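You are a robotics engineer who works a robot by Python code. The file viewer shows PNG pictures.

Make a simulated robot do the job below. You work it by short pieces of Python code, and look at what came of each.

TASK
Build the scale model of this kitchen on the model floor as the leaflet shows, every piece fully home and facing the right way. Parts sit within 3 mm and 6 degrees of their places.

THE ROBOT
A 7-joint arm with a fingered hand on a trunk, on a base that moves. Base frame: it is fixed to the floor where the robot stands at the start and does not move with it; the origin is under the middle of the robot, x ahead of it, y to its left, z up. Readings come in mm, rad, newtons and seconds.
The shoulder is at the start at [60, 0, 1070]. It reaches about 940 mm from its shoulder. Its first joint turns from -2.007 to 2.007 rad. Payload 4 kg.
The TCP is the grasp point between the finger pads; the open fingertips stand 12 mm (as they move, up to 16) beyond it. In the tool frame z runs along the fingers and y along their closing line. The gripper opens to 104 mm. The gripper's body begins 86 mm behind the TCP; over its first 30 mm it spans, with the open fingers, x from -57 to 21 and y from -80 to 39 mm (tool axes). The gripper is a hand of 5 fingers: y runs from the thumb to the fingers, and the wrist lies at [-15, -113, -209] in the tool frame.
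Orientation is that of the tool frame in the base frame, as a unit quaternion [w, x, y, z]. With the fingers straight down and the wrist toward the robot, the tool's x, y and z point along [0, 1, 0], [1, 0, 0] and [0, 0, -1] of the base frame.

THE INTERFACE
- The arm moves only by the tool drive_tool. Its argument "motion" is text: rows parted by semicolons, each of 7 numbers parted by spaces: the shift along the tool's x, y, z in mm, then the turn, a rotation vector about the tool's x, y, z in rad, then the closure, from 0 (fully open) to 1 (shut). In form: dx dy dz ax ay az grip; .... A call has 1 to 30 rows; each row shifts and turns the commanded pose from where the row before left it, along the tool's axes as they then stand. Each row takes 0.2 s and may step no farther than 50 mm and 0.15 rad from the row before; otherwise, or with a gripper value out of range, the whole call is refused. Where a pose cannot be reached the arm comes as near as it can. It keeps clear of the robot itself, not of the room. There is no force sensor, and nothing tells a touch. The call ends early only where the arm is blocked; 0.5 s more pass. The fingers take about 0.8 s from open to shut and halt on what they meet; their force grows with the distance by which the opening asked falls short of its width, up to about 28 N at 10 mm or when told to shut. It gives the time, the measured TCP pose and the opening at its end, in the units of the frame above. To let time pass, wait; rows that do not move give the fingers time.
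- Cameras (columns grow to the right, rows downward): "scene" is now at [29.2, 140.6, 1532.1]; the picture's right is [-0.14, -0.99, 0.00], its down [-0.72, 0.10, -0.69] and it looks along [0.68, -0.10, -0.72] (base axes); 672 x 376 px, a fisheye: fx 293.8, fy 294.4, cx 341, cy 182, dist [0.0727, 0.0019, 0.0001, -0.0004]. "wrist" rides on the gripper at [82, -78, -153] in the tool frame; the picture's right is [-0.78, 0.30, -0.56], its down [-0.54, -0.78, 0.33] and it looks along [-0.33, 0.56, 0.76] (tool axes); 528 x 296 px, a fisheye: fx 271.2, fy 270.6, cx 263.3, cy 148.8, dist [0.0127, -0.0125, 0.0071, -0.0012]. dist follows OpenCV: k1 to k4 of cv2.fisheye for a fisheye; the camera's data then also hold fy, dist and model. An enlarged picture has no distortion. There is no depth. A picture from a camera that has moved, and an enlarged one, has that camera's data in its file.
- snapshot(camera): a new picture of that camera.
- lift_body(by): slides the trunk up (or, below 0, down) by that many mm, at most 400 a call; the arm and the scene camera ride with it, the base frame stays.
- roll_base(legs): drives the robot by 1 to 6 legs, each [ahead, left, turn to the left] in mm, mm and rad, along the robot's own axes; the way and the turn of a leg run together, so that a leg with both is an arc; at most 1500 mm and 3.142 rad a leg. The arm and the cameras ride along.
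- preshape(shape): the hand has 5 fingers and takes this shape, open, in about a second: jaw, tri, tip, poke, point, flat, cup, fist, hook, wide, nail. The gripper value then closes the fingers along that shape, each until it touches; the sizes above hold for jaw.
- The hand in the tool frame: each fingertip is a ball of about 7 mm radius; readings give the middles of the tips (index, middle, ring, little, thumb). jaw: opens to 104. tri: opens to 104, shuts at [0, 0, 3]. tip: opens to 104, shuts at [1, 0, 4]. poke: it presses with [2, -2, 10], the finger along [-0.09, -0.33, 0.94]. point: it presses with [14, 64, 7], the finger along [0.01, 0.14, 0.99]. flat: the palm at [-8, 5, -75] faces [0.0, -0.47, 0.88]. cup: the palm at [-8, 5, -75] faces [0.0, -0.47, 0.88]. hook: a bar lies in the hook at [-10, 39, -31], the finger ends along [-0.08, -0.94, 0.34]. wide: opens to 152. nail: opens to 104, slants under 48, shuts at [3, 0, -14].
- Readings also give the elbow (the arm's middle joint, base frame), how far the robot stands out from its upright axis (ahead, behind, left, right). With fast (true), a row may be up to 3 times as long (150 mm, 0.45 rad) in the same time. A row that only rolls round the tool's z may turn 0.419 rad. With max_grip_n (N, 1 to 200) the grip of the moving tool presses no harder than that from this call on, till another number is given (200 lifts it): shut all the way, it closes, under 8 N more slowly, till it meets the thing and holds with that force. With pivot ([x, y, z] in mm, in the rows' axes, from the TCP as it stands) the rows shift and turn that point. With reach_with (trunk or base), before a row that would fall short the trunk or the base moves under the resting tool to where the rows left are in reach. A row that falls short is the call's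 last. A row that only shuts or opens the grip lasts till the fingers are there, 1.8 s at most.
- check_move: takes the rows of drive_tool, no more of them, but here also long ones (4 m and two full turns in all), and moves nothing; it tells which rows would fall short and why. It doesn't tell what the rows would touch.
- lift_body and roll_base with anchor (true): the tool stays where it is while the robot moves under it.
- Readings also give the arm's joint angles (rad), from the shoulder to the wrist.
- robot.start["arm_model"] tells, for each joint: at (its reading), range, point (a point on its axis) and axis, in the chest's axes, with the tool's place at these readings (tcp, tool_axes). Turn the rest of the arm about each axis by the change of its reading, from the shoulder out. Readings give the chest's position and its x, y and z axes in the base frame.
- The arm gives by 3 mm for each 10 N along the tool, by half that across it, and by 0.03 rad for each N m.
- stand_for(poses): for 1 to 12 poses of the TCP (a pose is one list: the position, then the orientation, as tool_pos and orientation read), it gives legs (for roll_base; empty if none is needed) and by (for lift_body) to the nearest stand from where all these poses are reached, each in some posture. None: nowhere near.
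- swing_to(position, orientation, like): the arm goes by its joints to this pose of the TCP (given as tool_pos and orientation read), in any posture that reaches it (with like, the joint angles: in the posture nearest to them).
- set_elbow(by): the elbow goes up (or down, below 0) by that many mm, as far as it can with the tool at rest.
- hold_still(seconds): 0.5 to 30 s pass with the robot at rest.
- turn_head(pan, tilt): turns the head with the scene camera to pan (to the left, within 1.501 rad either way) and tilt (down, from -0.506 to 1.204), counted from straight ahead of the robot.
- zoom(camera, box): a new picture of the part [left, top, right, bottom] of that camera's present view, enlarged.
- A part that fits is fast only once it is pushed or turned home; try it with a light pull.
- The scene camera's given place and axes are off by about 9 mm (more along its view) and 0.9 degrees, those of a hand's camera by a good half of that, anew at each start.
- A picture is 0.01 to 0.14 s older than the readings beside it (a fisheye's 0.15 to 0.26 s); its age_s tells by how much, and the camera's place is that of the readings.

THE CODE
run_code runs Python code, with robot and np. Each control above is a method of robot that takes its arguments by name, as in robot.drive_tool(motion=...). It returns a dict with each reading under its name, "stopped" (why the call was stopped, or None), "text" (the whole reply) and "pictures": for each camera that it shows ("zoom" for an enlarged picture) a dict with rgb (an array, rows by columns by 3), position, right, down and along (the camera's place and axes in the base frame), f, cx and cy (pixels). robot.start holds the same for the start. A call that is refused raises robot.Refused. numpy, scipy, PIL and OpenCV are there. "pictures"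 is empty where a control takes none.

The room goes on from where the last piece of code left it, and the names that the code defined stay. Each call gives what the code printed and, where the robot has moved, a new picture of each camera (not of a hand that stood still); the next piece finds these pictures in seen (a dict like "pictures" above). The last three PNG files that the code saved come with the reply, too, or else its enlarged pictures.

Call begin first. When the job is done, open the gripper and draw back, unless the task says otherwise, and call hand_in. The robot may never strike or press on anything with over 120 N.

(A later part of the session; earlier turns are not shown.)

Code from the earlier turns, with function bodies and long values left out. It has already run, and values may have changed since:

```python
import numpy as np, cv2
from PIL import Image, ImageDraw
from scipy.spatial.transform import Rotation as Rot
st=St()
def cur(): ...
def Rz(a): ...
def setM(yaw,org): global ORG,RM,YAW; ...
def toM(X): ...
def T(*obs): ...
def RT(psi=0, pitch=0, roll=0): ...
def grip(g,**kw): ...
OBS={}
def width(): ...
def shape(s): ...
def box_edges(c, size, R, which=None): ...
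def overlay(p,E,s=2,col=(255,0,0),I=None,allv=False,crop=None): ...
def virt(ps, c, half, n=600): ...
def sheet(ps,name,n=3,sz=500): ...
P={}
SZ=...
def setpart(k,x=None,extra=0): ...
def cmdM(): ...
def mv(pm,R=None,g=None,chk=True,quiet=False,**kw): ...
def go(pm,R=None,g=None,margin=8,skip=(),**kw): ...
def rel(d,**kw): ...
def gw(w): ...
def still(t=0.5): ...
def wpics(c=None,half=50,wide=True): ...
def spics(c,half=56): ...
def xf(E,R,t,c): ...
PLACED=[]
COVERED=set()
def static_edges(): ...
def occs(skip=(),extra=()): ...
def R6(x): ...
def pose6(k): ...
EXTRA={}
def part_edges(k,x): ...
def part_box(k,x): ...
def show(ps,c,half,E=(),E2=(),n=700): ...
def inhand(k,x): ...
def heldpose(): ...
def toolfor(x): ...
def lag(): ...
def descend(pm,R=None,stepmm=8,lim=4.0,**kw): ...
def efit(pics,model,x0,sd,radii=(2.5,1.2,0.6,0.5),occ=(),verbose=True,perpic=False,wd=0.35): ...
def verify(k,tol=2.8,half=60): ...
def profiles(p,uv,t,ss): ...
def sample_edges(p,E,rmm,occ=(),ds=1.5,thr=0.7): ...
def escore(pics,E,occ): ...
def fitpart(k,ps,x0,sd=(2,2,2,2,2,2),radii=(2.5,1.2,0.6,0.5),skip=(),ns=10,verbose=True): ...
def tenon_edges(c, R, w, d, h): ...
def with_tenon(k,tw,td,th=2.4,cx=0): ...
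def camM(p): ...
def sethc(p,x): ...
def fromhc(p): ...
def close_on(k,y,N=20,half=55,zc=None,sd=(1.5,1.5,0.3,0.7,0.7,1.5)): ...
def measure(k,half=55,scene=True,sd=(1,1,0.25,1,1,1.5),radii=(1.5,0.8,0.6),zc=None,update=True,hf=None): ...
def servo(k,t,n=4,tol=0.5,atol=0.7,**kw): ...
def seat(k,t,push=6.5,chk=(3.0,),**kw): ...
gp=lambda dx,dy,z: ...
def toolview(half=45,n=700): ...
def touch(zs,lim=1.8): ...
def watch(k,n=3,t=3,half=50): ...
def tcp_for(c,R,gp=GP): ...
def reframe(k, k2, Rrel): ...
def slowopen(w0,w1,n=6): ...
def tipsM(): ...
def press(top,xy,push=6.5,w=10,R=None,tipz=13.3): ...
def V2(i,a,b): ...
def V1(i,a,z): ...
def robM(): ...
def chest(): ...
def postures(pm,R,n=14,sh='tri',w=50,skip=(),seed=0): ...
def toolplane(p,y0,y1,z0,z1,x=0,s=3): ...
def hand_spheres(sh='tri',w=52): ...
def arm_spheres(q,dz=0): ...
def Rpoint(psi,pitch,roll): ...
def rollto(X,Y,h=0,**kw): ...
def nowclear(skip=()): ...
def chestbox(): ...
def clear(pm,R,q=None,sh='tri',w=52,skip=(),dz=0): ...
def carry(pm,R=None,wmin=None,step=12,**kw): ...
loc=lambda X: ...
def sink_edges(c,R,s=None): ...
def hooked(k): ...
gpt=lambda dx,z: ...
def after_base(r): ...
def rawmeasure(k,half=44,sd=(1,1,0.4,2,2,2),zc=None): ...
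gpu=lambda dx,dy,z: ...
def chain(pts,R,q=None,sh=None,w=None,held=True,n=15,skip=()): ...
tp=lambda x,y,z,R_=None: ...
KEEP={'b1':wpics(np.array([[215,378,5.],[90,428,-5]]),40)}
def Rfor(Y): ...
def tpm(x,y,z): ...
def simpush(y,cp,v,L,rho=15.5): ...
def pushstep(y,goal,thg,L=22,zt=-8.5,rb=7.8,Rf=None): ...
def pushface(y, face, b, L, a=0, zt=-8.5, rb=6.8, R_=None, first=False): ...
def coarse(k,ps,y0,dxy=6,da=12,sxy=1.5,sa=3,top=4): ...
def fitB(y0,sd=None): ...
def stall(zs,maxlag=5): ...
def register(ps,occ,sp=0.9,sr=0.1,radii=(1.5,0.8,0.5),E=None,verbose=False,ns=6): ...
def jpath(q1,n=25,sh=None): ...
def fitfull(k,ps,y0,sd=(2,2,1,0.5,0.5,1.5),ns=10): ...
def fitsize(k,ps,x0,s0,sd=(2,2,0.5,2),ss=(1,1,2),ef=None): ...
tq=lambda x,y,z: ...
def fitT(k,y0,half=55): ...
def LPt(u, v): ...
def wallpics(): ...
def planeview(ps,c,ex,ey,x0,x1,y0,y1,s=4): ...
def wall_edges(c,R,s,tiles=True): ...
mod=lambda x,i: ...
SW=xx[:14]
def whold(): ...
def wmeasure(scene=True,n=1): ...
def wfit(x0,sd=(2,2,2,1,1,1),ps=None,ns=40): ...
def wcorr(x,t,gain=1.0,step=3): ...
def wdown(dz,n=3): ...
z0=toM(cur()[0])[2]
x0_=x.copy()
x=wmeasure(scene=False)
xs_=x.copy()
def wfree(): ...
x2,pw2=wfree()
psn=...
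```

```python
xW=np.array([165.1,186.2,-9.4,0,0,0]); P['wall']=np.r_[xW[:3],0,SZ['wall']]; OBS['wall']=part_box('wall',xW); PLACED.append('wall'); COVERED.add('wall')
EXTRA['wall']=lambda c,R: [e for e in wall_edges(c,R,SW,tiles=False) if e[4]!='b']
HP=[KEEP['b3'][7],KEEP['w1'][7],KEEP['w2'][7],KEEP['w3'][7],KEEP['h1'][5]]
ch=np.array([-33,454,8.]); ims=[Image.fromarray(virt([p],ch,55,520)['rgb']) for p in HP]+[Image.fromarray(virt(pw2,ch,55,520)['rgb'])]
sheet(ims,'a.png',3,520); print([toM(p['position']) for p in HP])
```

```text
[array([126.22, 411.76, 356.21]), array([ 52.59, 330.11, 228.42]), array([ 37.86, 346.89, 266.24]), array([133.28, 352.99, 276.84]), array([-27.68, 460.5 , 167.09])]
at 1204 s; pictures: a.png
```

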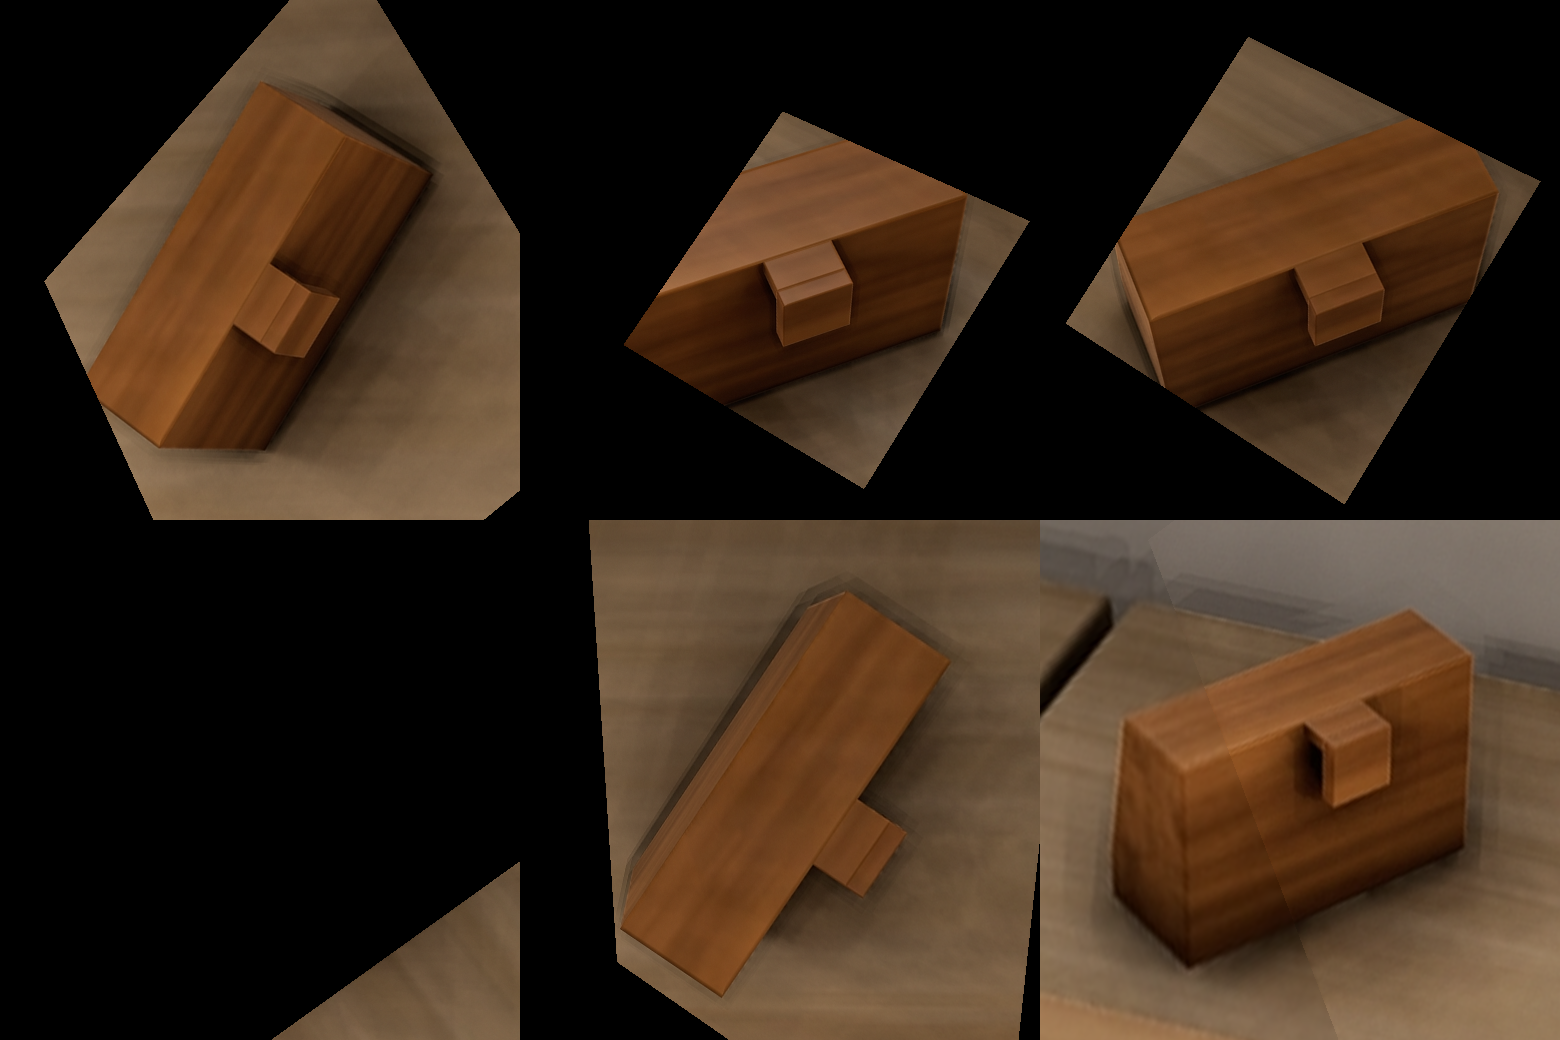

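```python
V=[virt([p],ch,55,520) for p in HP]+[virt(pw2,ch,55,520)]
C={'TBf':T((V[0],347,136),(V[4],430,141),(V[5],433,134)),'TBn':T((V[0],160,446),(V[4],202,476),(V[5],145,249)),'TFf':T((V[0],263,82),(V[4],327,71),(V[5],370,89)),'TFn':T((V[4],101,409),(V[5],85,199)),'BBf':T((V[0],432,174),(V[5],425,327)),'BBn':T((V[0],266,450),(V[5],150,448)),'BFn':T((V[4],105,344),(V[5],74,372))}
for a,b in C.items(): print(a,b)
def hood_edges(c,R,s):
    # c: middle of the bottom of a box of depth s[1] (bottom depth); back face at +s[1]/2
    w,d,h,dt,hb,hw,ho,hh,ht=s; ex,ey,ez=R.T; Pt=lambda x,y,z: c+R@np.array([x,y,z]); yb=d/2; yt=yb-dt; nf=R@np.array([0,-(h-hb),d-dt]); nf/=np.linalg.norm(nf); E=[]
    prof=[(-yb,0,-ey),(-yb,hb,nf),(yt,h,ez),(yb,h,ey),(yb,0,-ez)]
    for i,(y,z,n) in enumerate(prof):
        y2,z2,_=prof[(i+1)%5]; n0=prof[i-1][2]
        E.append((Pt(-w/2,y,z),Pt(w/2,y,z),n0,n,'x'))
        for sx in (-1,1): E.append((Pt(sx*w/2,y,z),Pt(sx*w/2,y2,z2),sx*ex,n,'s'))
    E+=box_edges(c+R@[0,yb+ho-1.75,h-ht-hh],(hw,3.5,hh),R,['tB','vB','bL','bR','bB'])+box_edges(c+R@[0,yb+ho/2,h-ht-3],(hw,ho,3),R,['tL','tR'])
    return E
```

```text
TBf (array([ -2.45, 474.87,  34.32]), array([0.95, 0.89, 0.08]))
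TBn (array([-42.37, 415.5 ,  34.3 ]), array([0.94, 0.71, 0.41]))
TFf (array([-20.48, 487.07,  33.94]), array([0.91, 0.97, 0.16]))
TFn (array([-60.67, 428.04,  33.53]), array([0.07, 0.07]))
BBf (array([ -2.1 , 473.62, -15.3 ]), array([0.31, 0.31]))
BBn (array([-41.77, 414.07, -15.19]), array([0.22, 0.22]))
BFn (array([-69.78, 432.66, -16.58]), array([2.23, 2.23]))
at 1204 s; pictures: none, as the robot has not moved
```

```python
HV=[V[0],V[1],V[2],V[4],V[5]]; nv=len(HV)
s0=np.array([71.5,30,51.5,21.8,12,14,10.3,15,0.5]); p0=np.array([-34.9,453.6,-17.5,-123.9])
def hm(x,i): return hood_edges(x[9:12]+x[13+3*i:16+3*i],Rz(x[12]),x[:9])
xh=np.r_[s0,p0,np.zeros(3*nv)]; sd=np.r_[[1,2,1.5,1,3,0.5,0.5,2,1],[1,1,1,0.5],[1.0]*(3*nv)]
xh=efit(HV,hm,xh,sd,radii=(2.5,1.5,0.8,0.5),perpic=True)
sheet([overlay(v,hm(xh,i),1) for i,v in enumerate(HV)],'a.png',3,520); print(xh[:13])
```

```text
fit [  71.72   29.57   51.69   21.59   12.5    14.01   10.76   14.8     0.38  -34.73  453.6   -17.1  -123.88   -0.01   -1.21    1.3     0.12   -1.22   -2.14
    0.77    1.04    1.25   -0.24    0.81    0.57   -0.46    0.57   -0.58] n 1311 med 0.08
[  71.72   29.57   51.69   21.59   12.5    14.01   10.76   14.8     0.38  -34.73  453.6   -17.1  -123.88]
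at 1204 s; pictures: a.png
```

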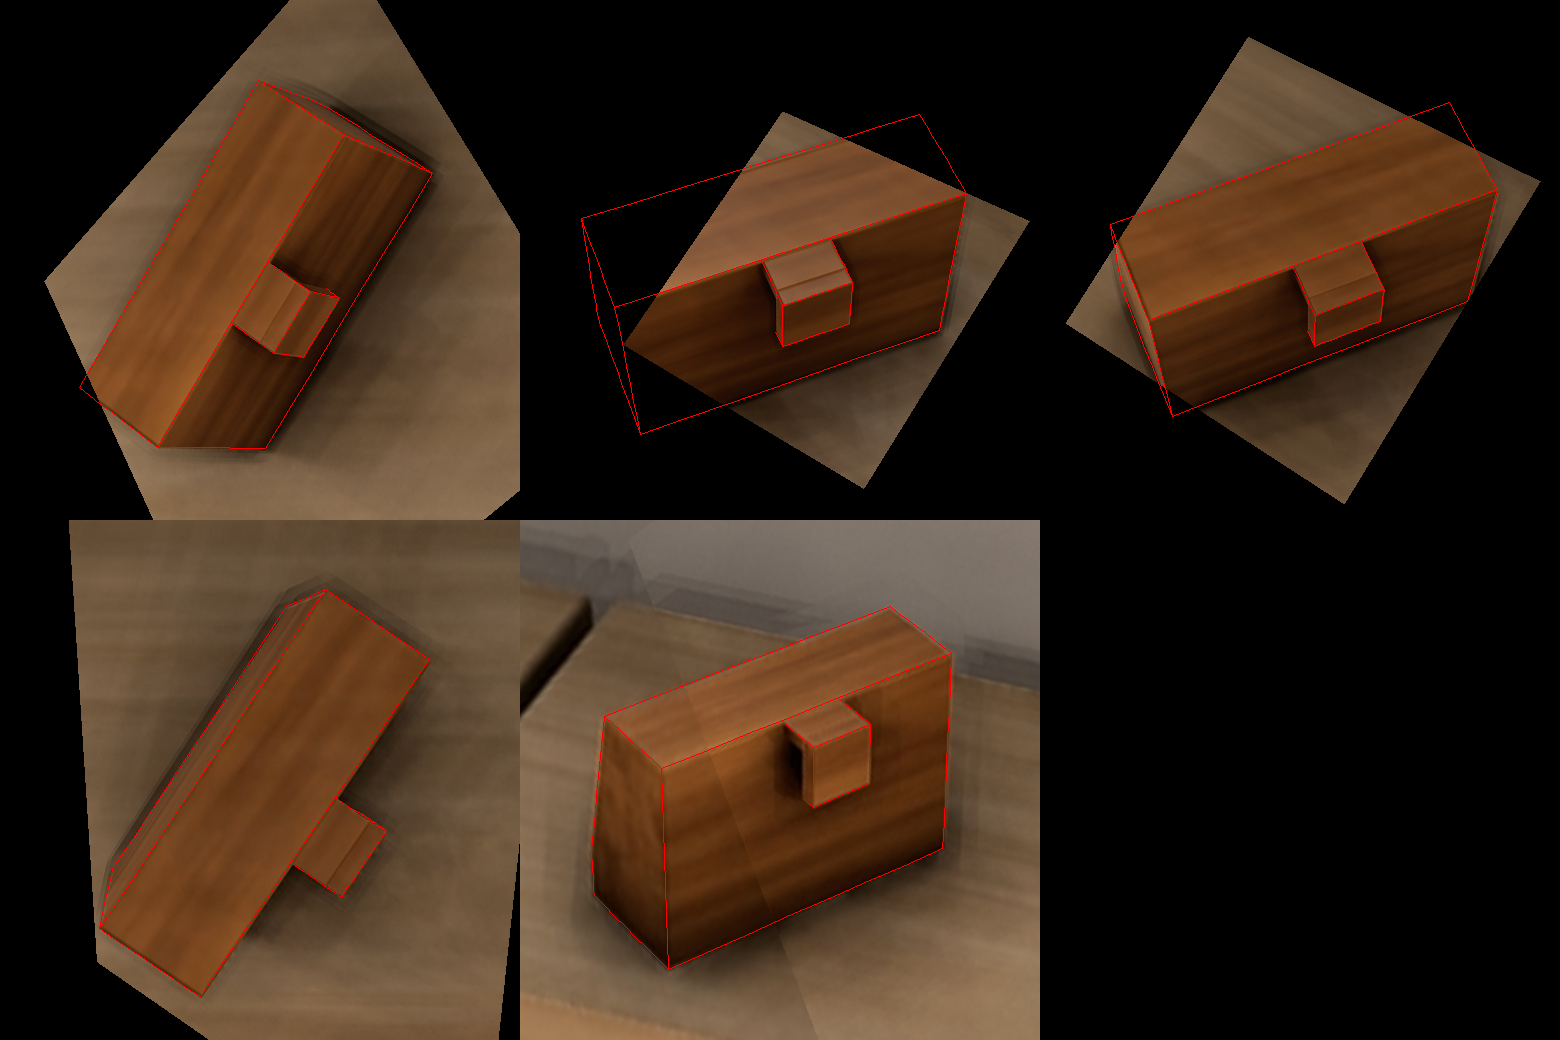

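```python
SH=xh[:9].copy(); SH[0]=71.9; SH[2]=52; SZ['hood']=(71.9,29.6,52); EXTRA['hood']=lambda c,R: hood_edges(c,R,SH); setpart('hood',np.r_[-34.7,453.6,-18,-123.9,SZ['hood']])
k='upB'; u=P[k]; Rk=RT(u[3],0,0)
go([170,100,215],RT(15),quiet=True); shape('tip'); grip(gw(48)); still()
gpk=lambda y,z=60.5: tcp_for(y[:3]+R6(y)@[0,5.15,z],Rk)
pg=gpk(pose6(k)); chain([cmdM(),pg+[0,0,100],pg+[0,0,30],pg],[st.cmd[1],Rk,Rk,Rk],held=False)
go(pg+[0,0,100],Rk,quiet=True); go(pg+[0,0,28],Rk); y=verify(k,tol=4); verify.I.save('a.png'); print(tipsM()[[0,4]].mean(0), y[:3]+R6(y)@[0,5.15,60.5])
```

```text
[ 97.03  91.47 164.2 ] e 0.000 [(20.8, 'fing', 'pantry'), (49.9, 'fing', 'wall'), (57.3, 'curl', 'pantry')] held None q [-0.33  0.14 -0.22  2.01  0.49  0.4  -0.66]
[97.03 91.47 94.2 ] e 0.000 [(6.1, 'fing', 'pantry'), (20.9, 'thumb', 'upB'), (21.9, 'curl', 'pantry')] held None q [-0.12  0.28  0.01  2.09  0.82  0.21 -1.02]
[97.03 91.47 64.2 ] e 0.000 [(6.1, 'fing', 'pantry'), (8.6, 'thumb', 'upB'), (16.9, 'fing', 'ctA')] held None q [ 0.09  0.37  0.25  2.11  0.95  0.09 -1.2 ]
Traceback (most recent call last):
  File "code207", line 7, in <module>
    go(pg+[0,0,100],Rk,quiet=True); go(pg+[0,0,28],Rk); y=verify(k,tol=4); verify.I.save('a.png'); print(tipsM()[[0,4]].mean(0), y[:3]+R6(y)@[0,5.15,60.5])
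                                    ~~^^^^^^^^^^^^^^^^
RuntimeError: too close: [(6.1, 'fing', 'pantry'), (19.3, 'thumb', 'upB'), (21.6, 'curl', 'pantry'), (22.5, 'palm', 'pantry')]
at 1210 s; pictures: scene, wrist
```

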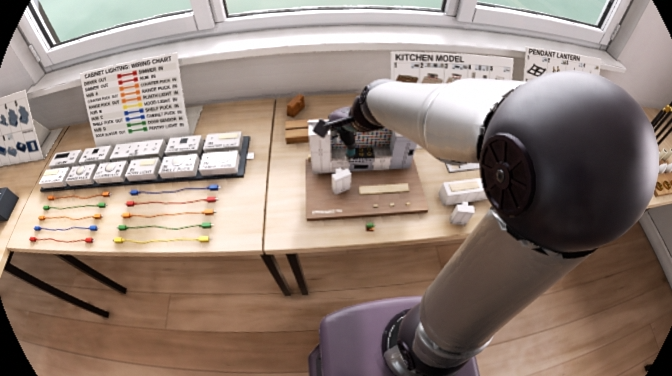

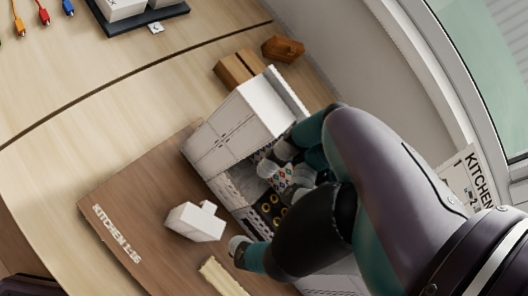

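```python
rollto(190,-475,0.5,anchor=True); grip(gw(44)); still(); Rk=RT(u[3],0,6); pg=gpk(pose6(k)); print(width())
chain([cmdM(),pg+[3,-6,80],pg+[0,0,28],pg],[st.cmd[1],Rk,Rk,Rk],held=False)
go(pg+[3,-6,80],Rk,quiet=True); go(pg+[0,-1,28],Rk,margin=7); y=verify(k,tol=5); verify.I.save('a.png'); print(tipsM()[[0,4]].mean(0), y[:3]+R6(y)@[0,5.15,60.5])
```

```text
base [ 191.68 -466.87    0.73] chest [ 190.35 -466.83  218.83] tcp [100.84  90.1  162.53] w 47.8
44.0
[100.38  85.62 144.15] e 0.000 [(20.4, 'fing', 'pantry'), (48.6, 'fing', 'wall'), (52.0, 'curl', 'pantry')] held None q [-0.15  0.34 -0.15  1.84  0.79  0.51 -0.95]
[97.38 91.62 92.15] e 0.000 [(7.4, 'fing', 'pantry'), (18.1, 'thumb', 'upB'), (21.7, 'palm', 'pantry')] held None q [-0.06  0.45 -0.05  1.87  0.95  0.39 -1.14]
[97.38 91.62 64.15] e 0.000 [(6.7, 'thumb', 'upB'), (7.4, 'fing', 'pantry'), (17.0, 'palm', 'pantry')] held None q [ 0.01  0.5   0.04  1.88  1.05  0.33 -1.27]
at [97.4 90.3 92.1] err [-0.  -0.3 -0. ] rot [ 0.2 -0.1  0.1] w 44.0 q [-0.05  0.44 -0.03  1.87  0.95  0.39 -1.15]
fit upB [98.73 86.73  0.19  0.    0.   23.37] n 232 med 0.07 score 3.02
[97.05 90.05 88.62] [96.68 91.46 60.69]
at 1216 s; pictures: scene, wrist, a.png
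```

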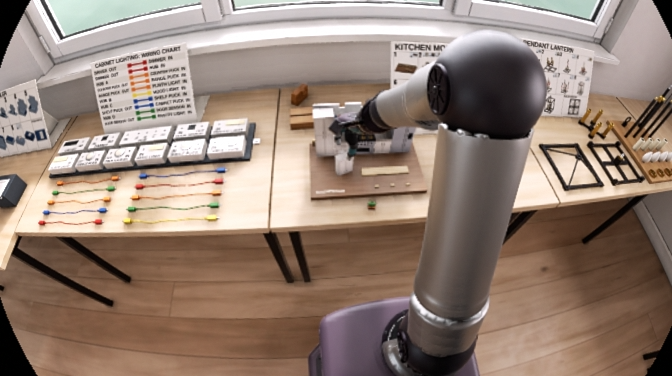

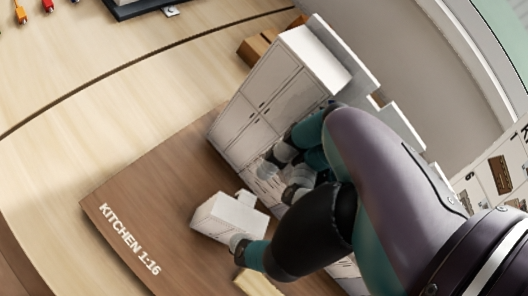

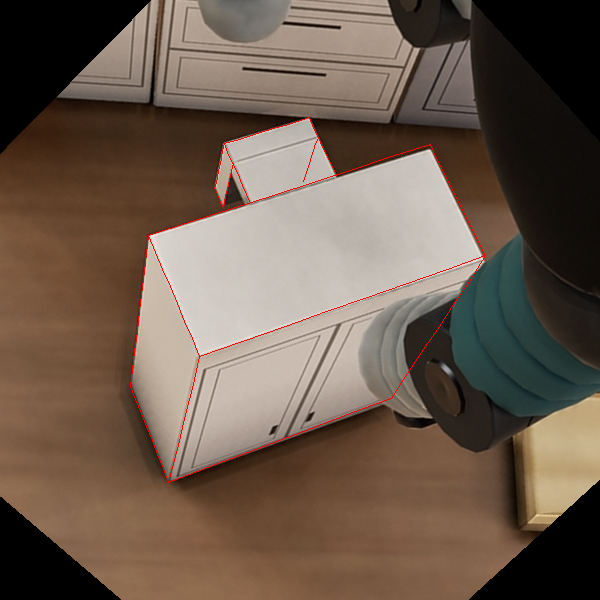

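```python
descend(pg+[-0.2,0.3,0],Rk,stepmm=7); print(tipsM()[[0,4]],tipsM()[[0,4]].mean(0))
x=close_on(k,y,N=12,zc=45); I1=close_on.I
rel([0,-2,10],step=3,quiet=True,chk=False); still(); x=rawmeasure(k,half=55,zc=45,sd=(1.5,1.5,0.4,2,2,2)); print(width()); still(2); x=rawmeasure(k,half=55,zc=45,sd=(1.5,1.5,0.4,2,2,2)); print(width(),heldpose())
sheet([I1,rawmeasure.I],'a.png',2,600)
```

```text
down at [95.42 93.48 63.33] lag [-1.77  1.56 -0.82]
[[ 83.73 120.36  59.81]
 [106.15  65.78  60.24]] [94.94 93.07 60.02]
w 27.6 [[0.3, 17.4, 4.0], [-8.8, -4.1, -55.1], [-24.8, -7.3, -61.9], [-35.9, -6.1, -67.6], [0.3, -21.4, 2.6]]
fit upB [99.76 87.2   0.52  0.24 -0.04 23.77] n 210 med 0.06 score 2.97
fit upB [98.11 84.54 11.4   0.39  0.02 23.5 ] n 215 med 0.06 score 2.99
27.4
fit upB [98.12 84.51 11.42  0.39  0.01 23.48] n 213 med 0.05 score 3.01
27.4 [99.76 85.2  10.52  0.24 -0.04 23.77]
at 1226 s; pictures: scene, wrist, a.png
```

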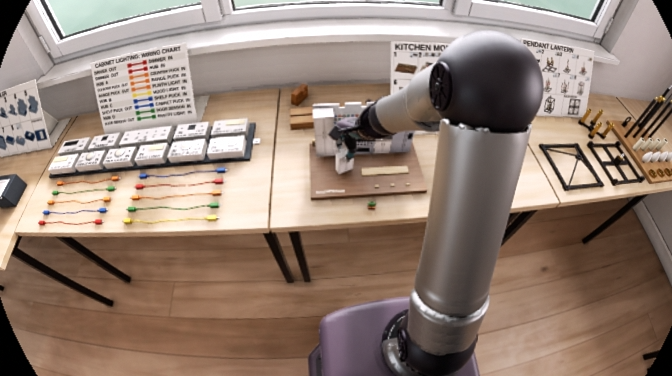

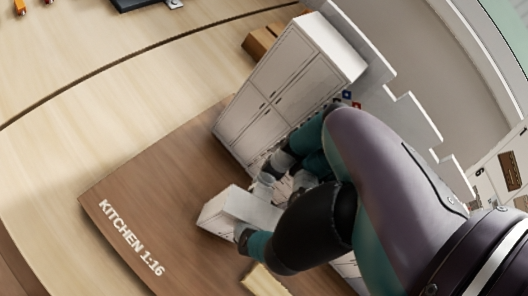

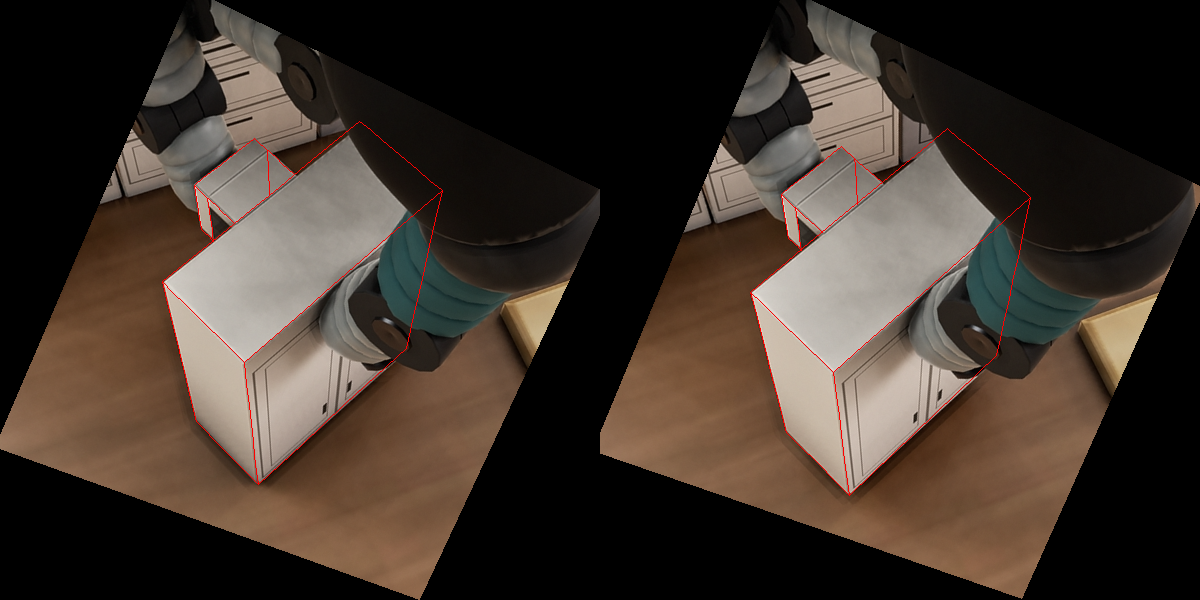

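```python
inhand(k,x-np.r_[lag(),0,0,0]); NX=165.1+SW[3:6]; print(NX)
def wall_local(nx): return [e for e in wall_edges(xW[:3],np.eye(3),SW) if e[4]!='b' and abs((e[0][0]+e[1][0])/2-nx)<75]
def hmeasure(k,nx,sd=(1,1,0.5,1.5,1.5,1.5),scene=True,half=55):
    x0=heldpose(); h=SZ[k][2]; hb=part_box(k,x0); hb=(hb[0],hb[1]+1.5,hb[2]); hk=(x0[:3]+R6(x0)@[0,SZ[k][1]/2+5,h-7.5],np.array([8,6,8.5]),R6(x0)); occ=occs(extra=[hb,hk]); c=x0[:3]+[0,0,h*0.65]
    E0=static_edges()+[e for e in wall_edges(xW[:3],np.eye(3),SW) if e[4]=='d']
    pw=register(wpics(np.array([c,[nx,186,160]]),half),occ,E=E0); ps=pw[-2:]; x0=fromhc(pw[0])
    EL=wall_local(nx); dw=efit(pw,lambda d:xf(EL,np.eye(3),d,np.zeros(3)),np.zeros(3),[0.6,0.5,0.3],radii=(1,0.5),occ=[b for b in occ if b is not OBS['wall']],verbose=False)
    ims=[]
    if scene: psn=register(spics(np.array([nx,175,120]),50),occ,sp=3,sr=0.2,radii=(3,1.5,0.8),E=E0); ps=ps+psn
    x=fitpart(k,ps,x0,sd,(1.5,0.8,0.6),ns=6,verbose=False); sethc(pw[0],x); hp=x[:3]+R6(x)@[0,SZ[k][1]/2,h]
    e=hp-dw-[nx,183.25,155]; hmeasure.e=e; hmeasure.dw=dw
    print('hook root vs notch',e,'angles',x[3:],'| in hand',(x-x0).round(1),'dw',dw,'med %.2f'%efit.med,'lag',lag(),'w',width())
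    E=part_edges(k,x); cc=np.array([nx,180,hp[2]-12]); ims=[show(pw,cc,38,E,xf(EL,np.eye(3),dw,np.zeros(3)),700)]
    if scene: ims.append(show(psn,cc-[0,0,15],55,E,EL,700))
    sheet(ims,'a.png',2,700); hmeasure.pw=pw; return x
def hang_t(k,nx,dx=0,dy=0,dz=0): return np.array([nx+dx,183.25-SZ[k][1]/2+dy,155-SZ[k][2]+dz,0,0,0])
nx=NX[0]; pa,Ra=toolfor(np.array([125,95,95,0,0,10.])); pb,Rb=toolfor(hang_t(k,nx,6,-30,32)); pc,_=toolfor(hang_t(k,nx,2,-4,30))
chain([cmdM(),cmdM()+[8,-8,40],pa,pb,pc],[Rk,Rk,Ra,Rb,Rb])
for p,R_ in ((cmdM()+[8,-8,40],Rk),(pa,Ra),(pb,Rb),(pc,Rb)): carry(p,R_,step=10,quiet=True,margin=6)
still(); x=hmeasure(k,nx)
```

```text
[ 99.44 160.09 220.63]
[105.18  81.92 114.15] e 0.000 [(16.5, 'fing', 'pantry'), (24.3, 'palm', 'pantry'), (29.0, 'curl', 'pantry')] held (24.2, 'floor') q [-0.06  0.38 -0.07  1.88  0.88  0.44 -1.07]
[124.34 101.74 158.16] e 0.000 [(24.4, 'fing', 'pantry'), (39.8, 'fing', 'wall'), (47.3, 'curl', 'wall')] held (46.2, 'hob') q [-0.27  0.33 -0.3   1.82  0.63  0.45 -0.6 ]
[105.96 150.1  182.16] e 0.000 [(10.6, 'fing', 'wall'), (31.6, 'fing', 'pantry'), (35.5, 'thumb', 'pantry')] held (7.9, 'pantry') q [-0.48  0.43 -0.5   1.63  0.46  0.51 -0.19]
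[101.96 176.1  180.16] e 0.000 [(4.4, 'fing', 'wall'), (23.1, 'thumb', 'wall'), (27.8, 'thumb', 'pantry')] held (3.9, 'pantry') q [-0.45  0.5  -0.48  1.54  0.48  0.54 -0.18]
Traceback (most recent call last):
  File "code210", line 20, in <module>
    for p,R_ in ((cmdM()+[8,-8,40],Rk),(pa,Ra),(pb,Rb),(pc,Rb)): carry(p,R_,step=10,quiet=True,margin=6)
                                                                 ~~~~~^^^^^^^^^^^^^^^^^^^^^^^^^^^^^^^^^^
  File "code92", line 10, in carry
    w0=width(); r=go(pm,R,step=step,astep=0.05,**kw)
                  ~~^^^^^^^^^^^^^^^^^^^^^^^^^^^^^^^^
RuntimeError: too close: [(5.4, 'fing', 'wall'), (22.6, 'thumb', 'wall'), (27.8, 'thumb', 'pantry'), (29.6, 'fing', 'pantry')]
at 1231 s; pictures: scene, wrist
```

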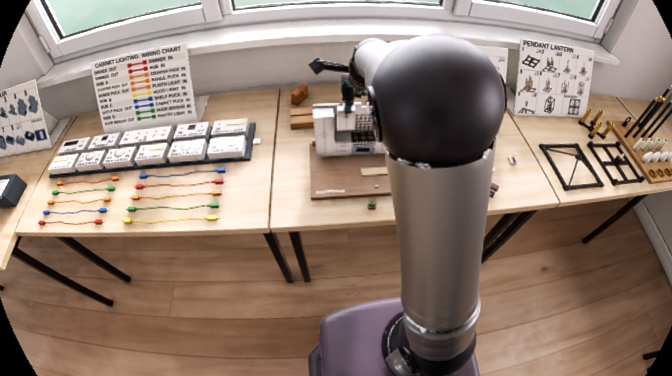

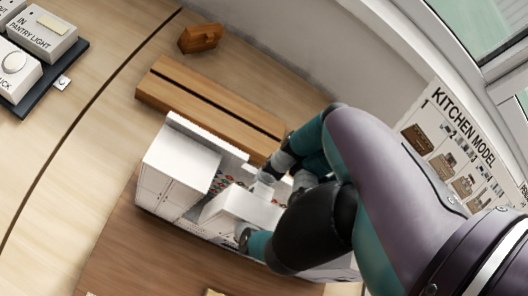

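```python
pb,Rb=toolfor(hang_t(k,nx,5,-30,39)); pc,_=toolfor(hang_t(k,nx,1.5,-3,37))
carry(pb,Rb,step=8,quiet=True,margin=6); carry(pc,Rb,step=6,quiet=True,margin=6); still(); x=hmeasure(k,nx)
```

```text
hook root vs notch [ 1.13 -3.92 36.8 ] angles [-1.36 -0.1  -0.82] | in hand [-0.  -0.7 -0.1 -1.2  0.  -0.8] dw [-0.   -0.02 -0.04] med 0.11 lag [-2.02 -0.03  0.37] w 26.4
at 1233 s; pictures: scene, wrist, a.png
```

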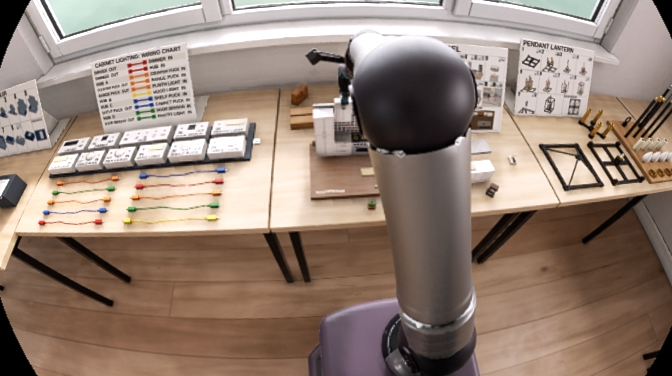

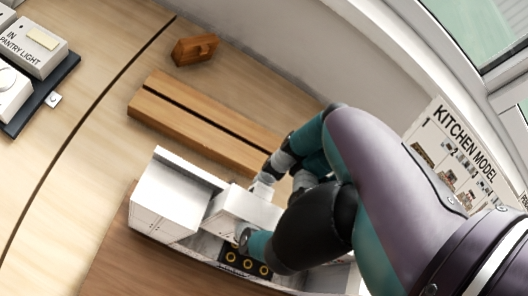

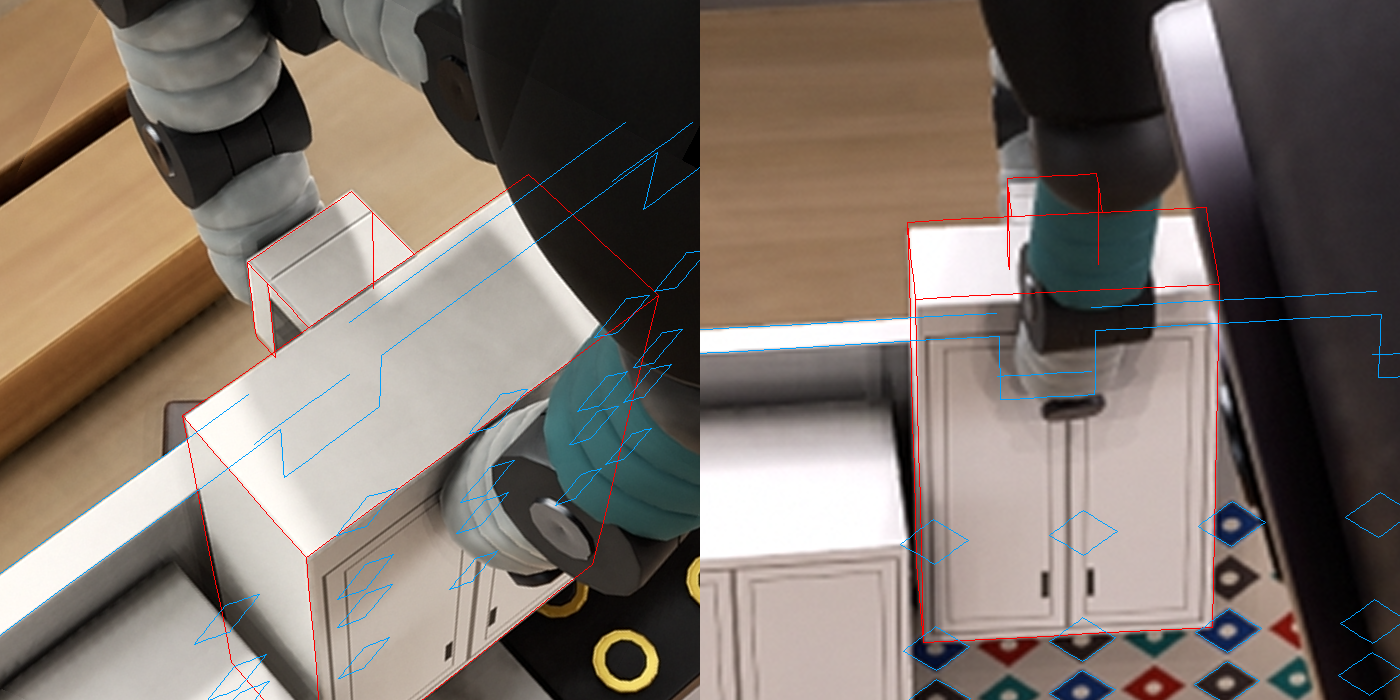

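```python
def hcorr(k,nx,x,dz,dx=0,dy=-0.3,gain=1.0,step=3,ang=True):
    hp=heldpose(); xx_=x.copy(); xx_[:3]-=hmeasure.dw; d=(xx_-hp)*gain
    if not ang: d[3:]=0; d[:3]=(xx_[:3]+R6(x)@[0,SZ[k][1]/2,SZ[k][2]]-hp[:3]-R6(hp)@[0,SZ[k][1]/2,SZ[k][2]])*gain
    inhand(k,hp+d); pm,R_=toolfor(hang_t(k,nx,dx,dy,dz)); mv(pm,R_,step=step,astep=0.01,quiet=True,chk=False); still()
hcorr(k,nx,x,30,dy=-1); hcorr(k,nx,x,17,gain=0); x=hmeasure(k,nx)
```

```text
hook root vs notch [-0.2   0.98 19.22] angles [0.68 1.21 1.81] | in hand [-1.2  0.3  0.4  0.7  1.2  1.9] dw [-0.   -0.05 -0.03] med 0.15 lag [-0.4   0.95 -0.08] w 25.5
at 1237 s; pictures: scene, wrist, a.png
```

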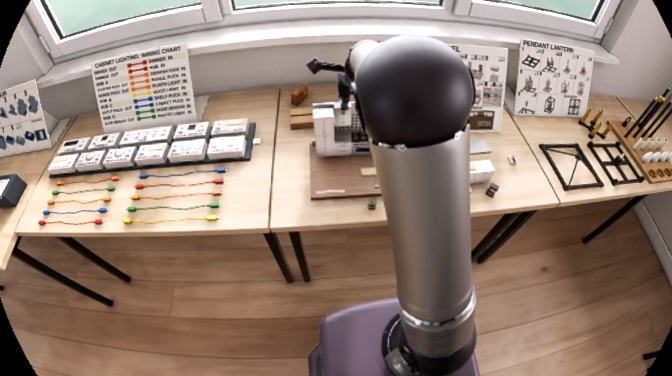

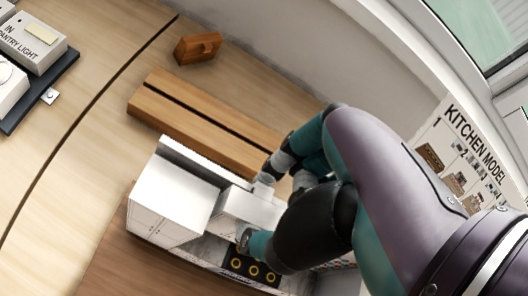

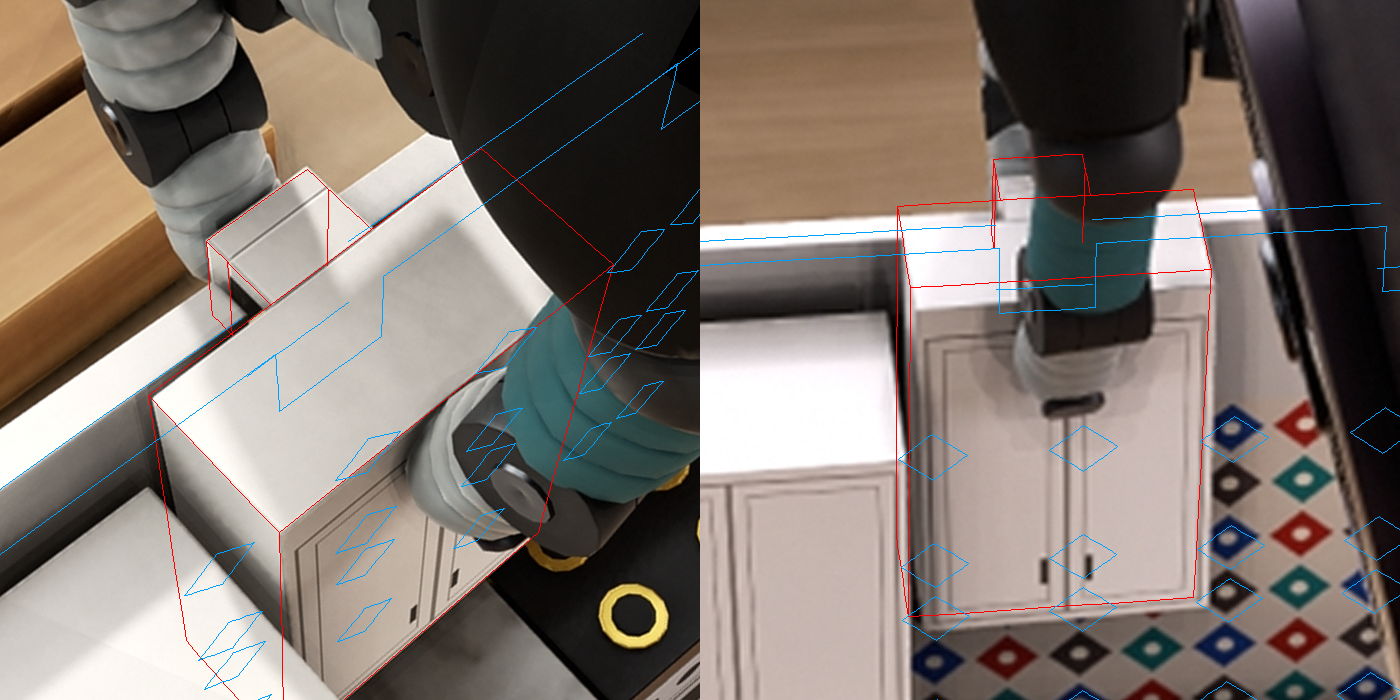

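```python
PLACED.remove('wall')
def wall_at(d): # dx, dz, lean (deg, back>0), ry
    return np.array([165.1+d[0],186.3,-9.6+d[1],-d[2],d[3],0])
WD=np.array([0,0,1.7,0.])
def wall_E(d,nx=None,tiles=True):
    x=wall_at(d); return [e for e in wall_edges(x[:3],R6(x),SW,tiles) if e[4]!='b']
def fitwall(ps,occ,d0):
    best=None
    for l0 in (d0[2],0,0.9,1.8,2.5):
        d=efit(ps,wall_E,np.r_[d0[:2],l0,0],[0.6,0.6,1.5,0.1],radii=(2,1,0.5),occ=occ,verbose=False); s=escore(ps,wall_E(d),occ)[0]
        if best is None or s>best[0]: best=(s,d,efit.med)
    return best[1]
def hmeasure(k,nx,sd=(1,1,0.5,1.5,1.5,1.5),scene=True,half=55,ns=10):
    global WD
    x0=heldpose(); h=SZ[k][2]; hb=part_box(k,x0); hb=(hb[0],hb[1]+2,hb[2]); hk=(x0[:3]+R6(x0)@[0,SZ[k][1]/2+5,h-7.5],np.array([8,6,8.5]),R6(x0)); occ=occs(extra=[hb,hk]); occw=occs(skip=('wall',),extra=[hb,hk]); c=x0[:3]+[0,0,h*0.65]
    pw=register(wpics(np.array([c,[nx,186,160]]),half),occ); ps=pw[-2:]; x0=fromhc(pw[0]); pa=list(pw)
    if scene: psn=register(spics(np.array([nx,175,100]),56),occ,sp=3,sr=0.2,radii=(3,1.5,0.8)); pa+=psn
    if scene==2: ps=ps+psn
    WD=fitwall(pa,occw,WD); xw_=wall_at(WD); OBS['wall']=part_box('wall',xw_); npnt=xw_[:3]+R6(xw_)@[nx-165.1,-2.95,174.8-13+3.7]
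    x=fitpart(k,ps,x0,sd,(1.5,0.8,0.6),ns=ns,verbose=False); sethc(pw[0],x); hp=x[:3]+R6(x)@[0,SZ[k][1]/2,h]
    e=hp-npnt; hmeasure.e=e; hmeasure.np=npnt; hmeasure.hp=hp
    print('wall',WD,'| hook root vs notch',e,'angles',x[3:],'| in hand',(x-x0).round(1),'med %.2f'%efit.med,'lag',lag(),'w',width())
    E=part_edges(k,x); cc=np.array([nx,180,hp[2]-12]); EL=wall_E(WD)+static_edges(); ims=[show(pw,cc,45,E,EL,700)]
    if scene: ims.append(show(psn,cc-[0,0,15],60,E,EL,700))
    sheet(ims,'a.png',2,700); hmeasure.pw=pw; return x
x=hmeasure(k,nx,sd=(1.5,1.5,0.7,2,2,2),scene=2,ns=16)
```

```text
wall [-0.54  0.39  1.03  0.16] | hook root vs notch [ 0.21 -3.17 15.62] angles [ 0.71 -0.64  2.05] | in hand [ 2.5 -0.2  1.   0.  -2.2  0.1] med 0.11 lag [-0.4   0.95 -0.08] w 25.5
at 1237 s; pictures: a.png
```

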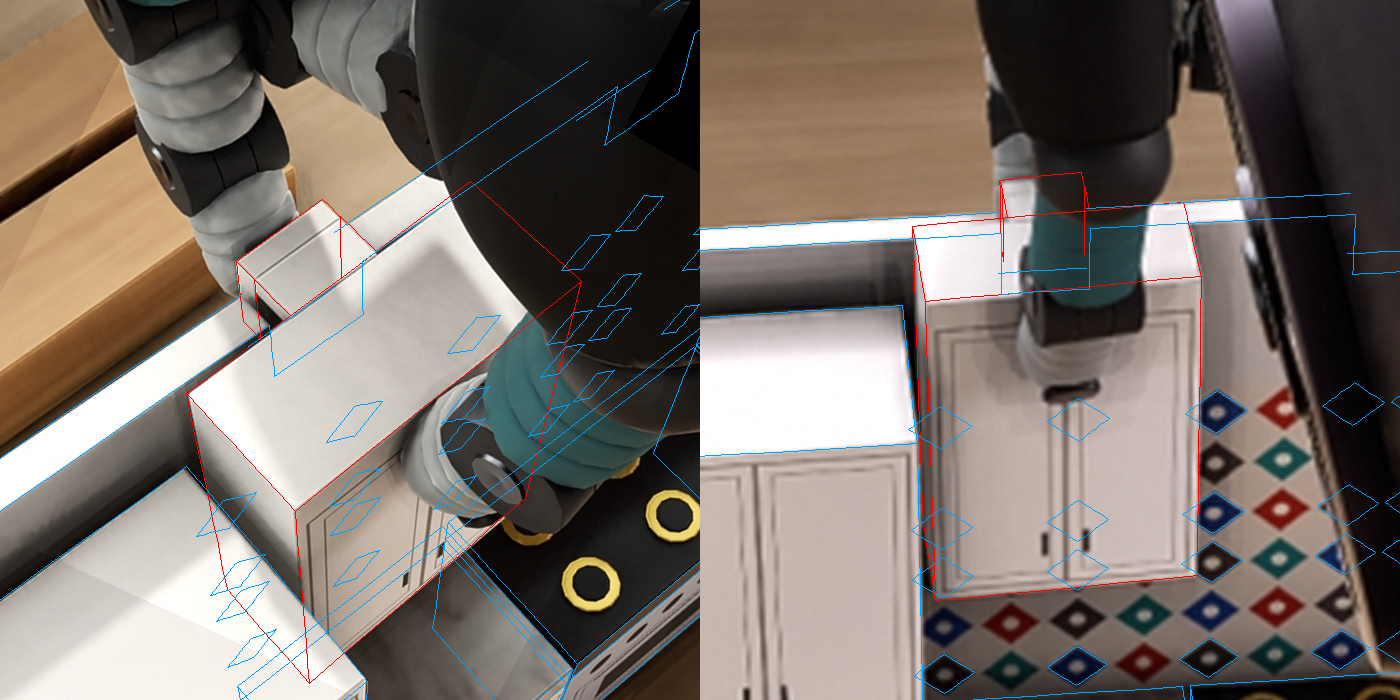

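```python
def hcorr(k,x,dz,dx=0,dy=-0.3,gain=1.0,again=1.0,step=2,rx=None):
    # move so that the hook root comes to notch+(dx,dy,dz), parallel with the wall
    G=np.array([0,SZ[k][1]/2,SZ[k][2]]); hp=x[:3]+R6(x)@G; want=hmeasure.np+[dx,dy+dz*np.radians(WD[2]),dz]; d=(want-hp); d[:2]*=gain
    Rw_=R6(np.r_[0,0,0,-WD[2] if rx is None else rx,0,0]); dR=Rot.from_rotvec(Rot.from_matrix(Rw_@R6(x).T).as_rotvec()*again).as_matrix()
    p=cmdM(); piv=hp-lag(); pm=piv+dR@(p-piv)+d; mv(pm,RM@dR@RM.T@st.cmd[1],step=step,astep=0.01,quiet=True,chk=False); still()
    xn=x.copy(); e=Rot.from_matrix(dR@R6(x)).as_euler('ZYX',degrees=True); xn[3:]=e[::-1]; xn[:3]=hp+d-R6(xn)@G; inhand(k,xn)
hcorr(k,x,14,dy=0,again=0.8); x=hmeasure(k,nx,sd=(1.5,1.5,0.7,2,2,2),scene=2)
```

```text
wall [-0.45  0.45  1.27  0.16] | hook root vs notch [ 0.23 -0.9  13.66] angles [-1.01  0.82 -0.76] | in hand [-2.  -0.6  0.3 -0.5  1.  -1.1] med 0.09 lag [-0.97 -0.88 -0.1 ] w 25.6
at 1239 s; pictures: scene, wrist, a.png
```

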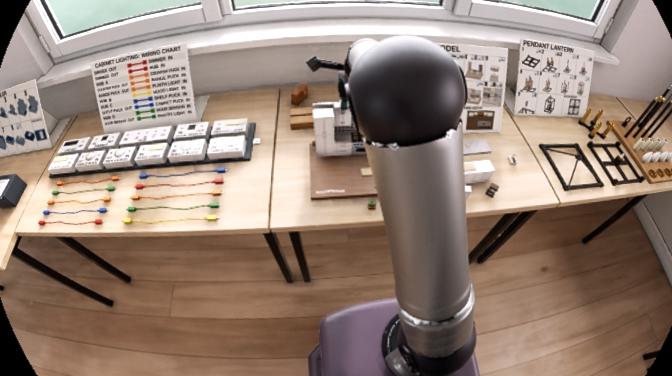

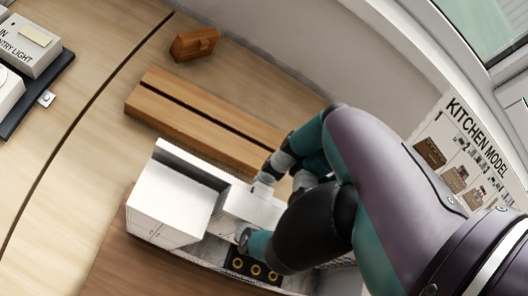

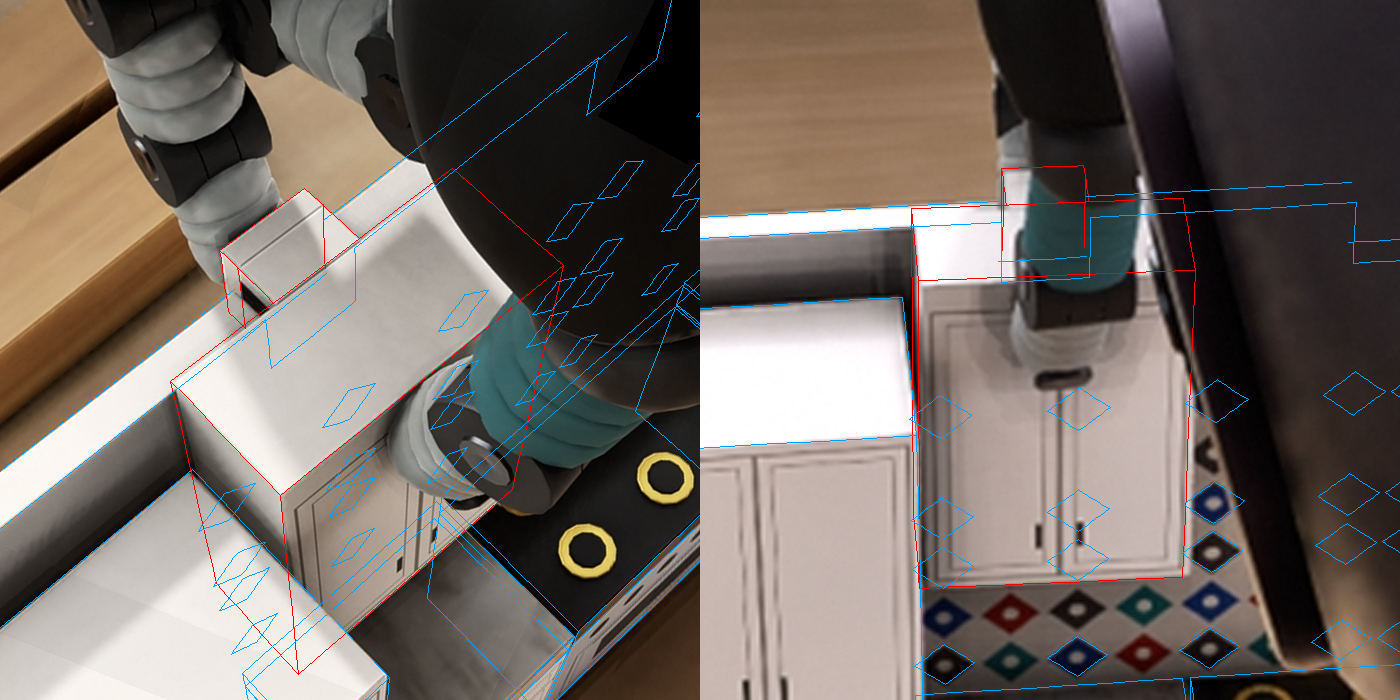

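```python
rel([-0.2,1.0,0],quiet=True,chk=False,step=1); wdown(6,n=3); x=hmeasure(k,nx,sd=(1.5,1.5,0.7,2,2,2),scene=2)
```

```text
lag [-1.13 -1.27  0.7 ]  lag [-0.44 -0.21  0.9 ]  lag [-0.6  -2.02  1.2 ]
wall [-0.18 -0.53  1.91  0.07] | hook root vs notch [ 0.39 -0.9   7.8 ] angles [-1.37  0.97 -0.46] | in hand [ 0.3 -0.2 -1.  -0.3  0.1  0.3] med 0.09 lag [-0.63 -2.12  1.  ] w 25.6
at 1242 s; pictures: scene, wrist, a.png
```

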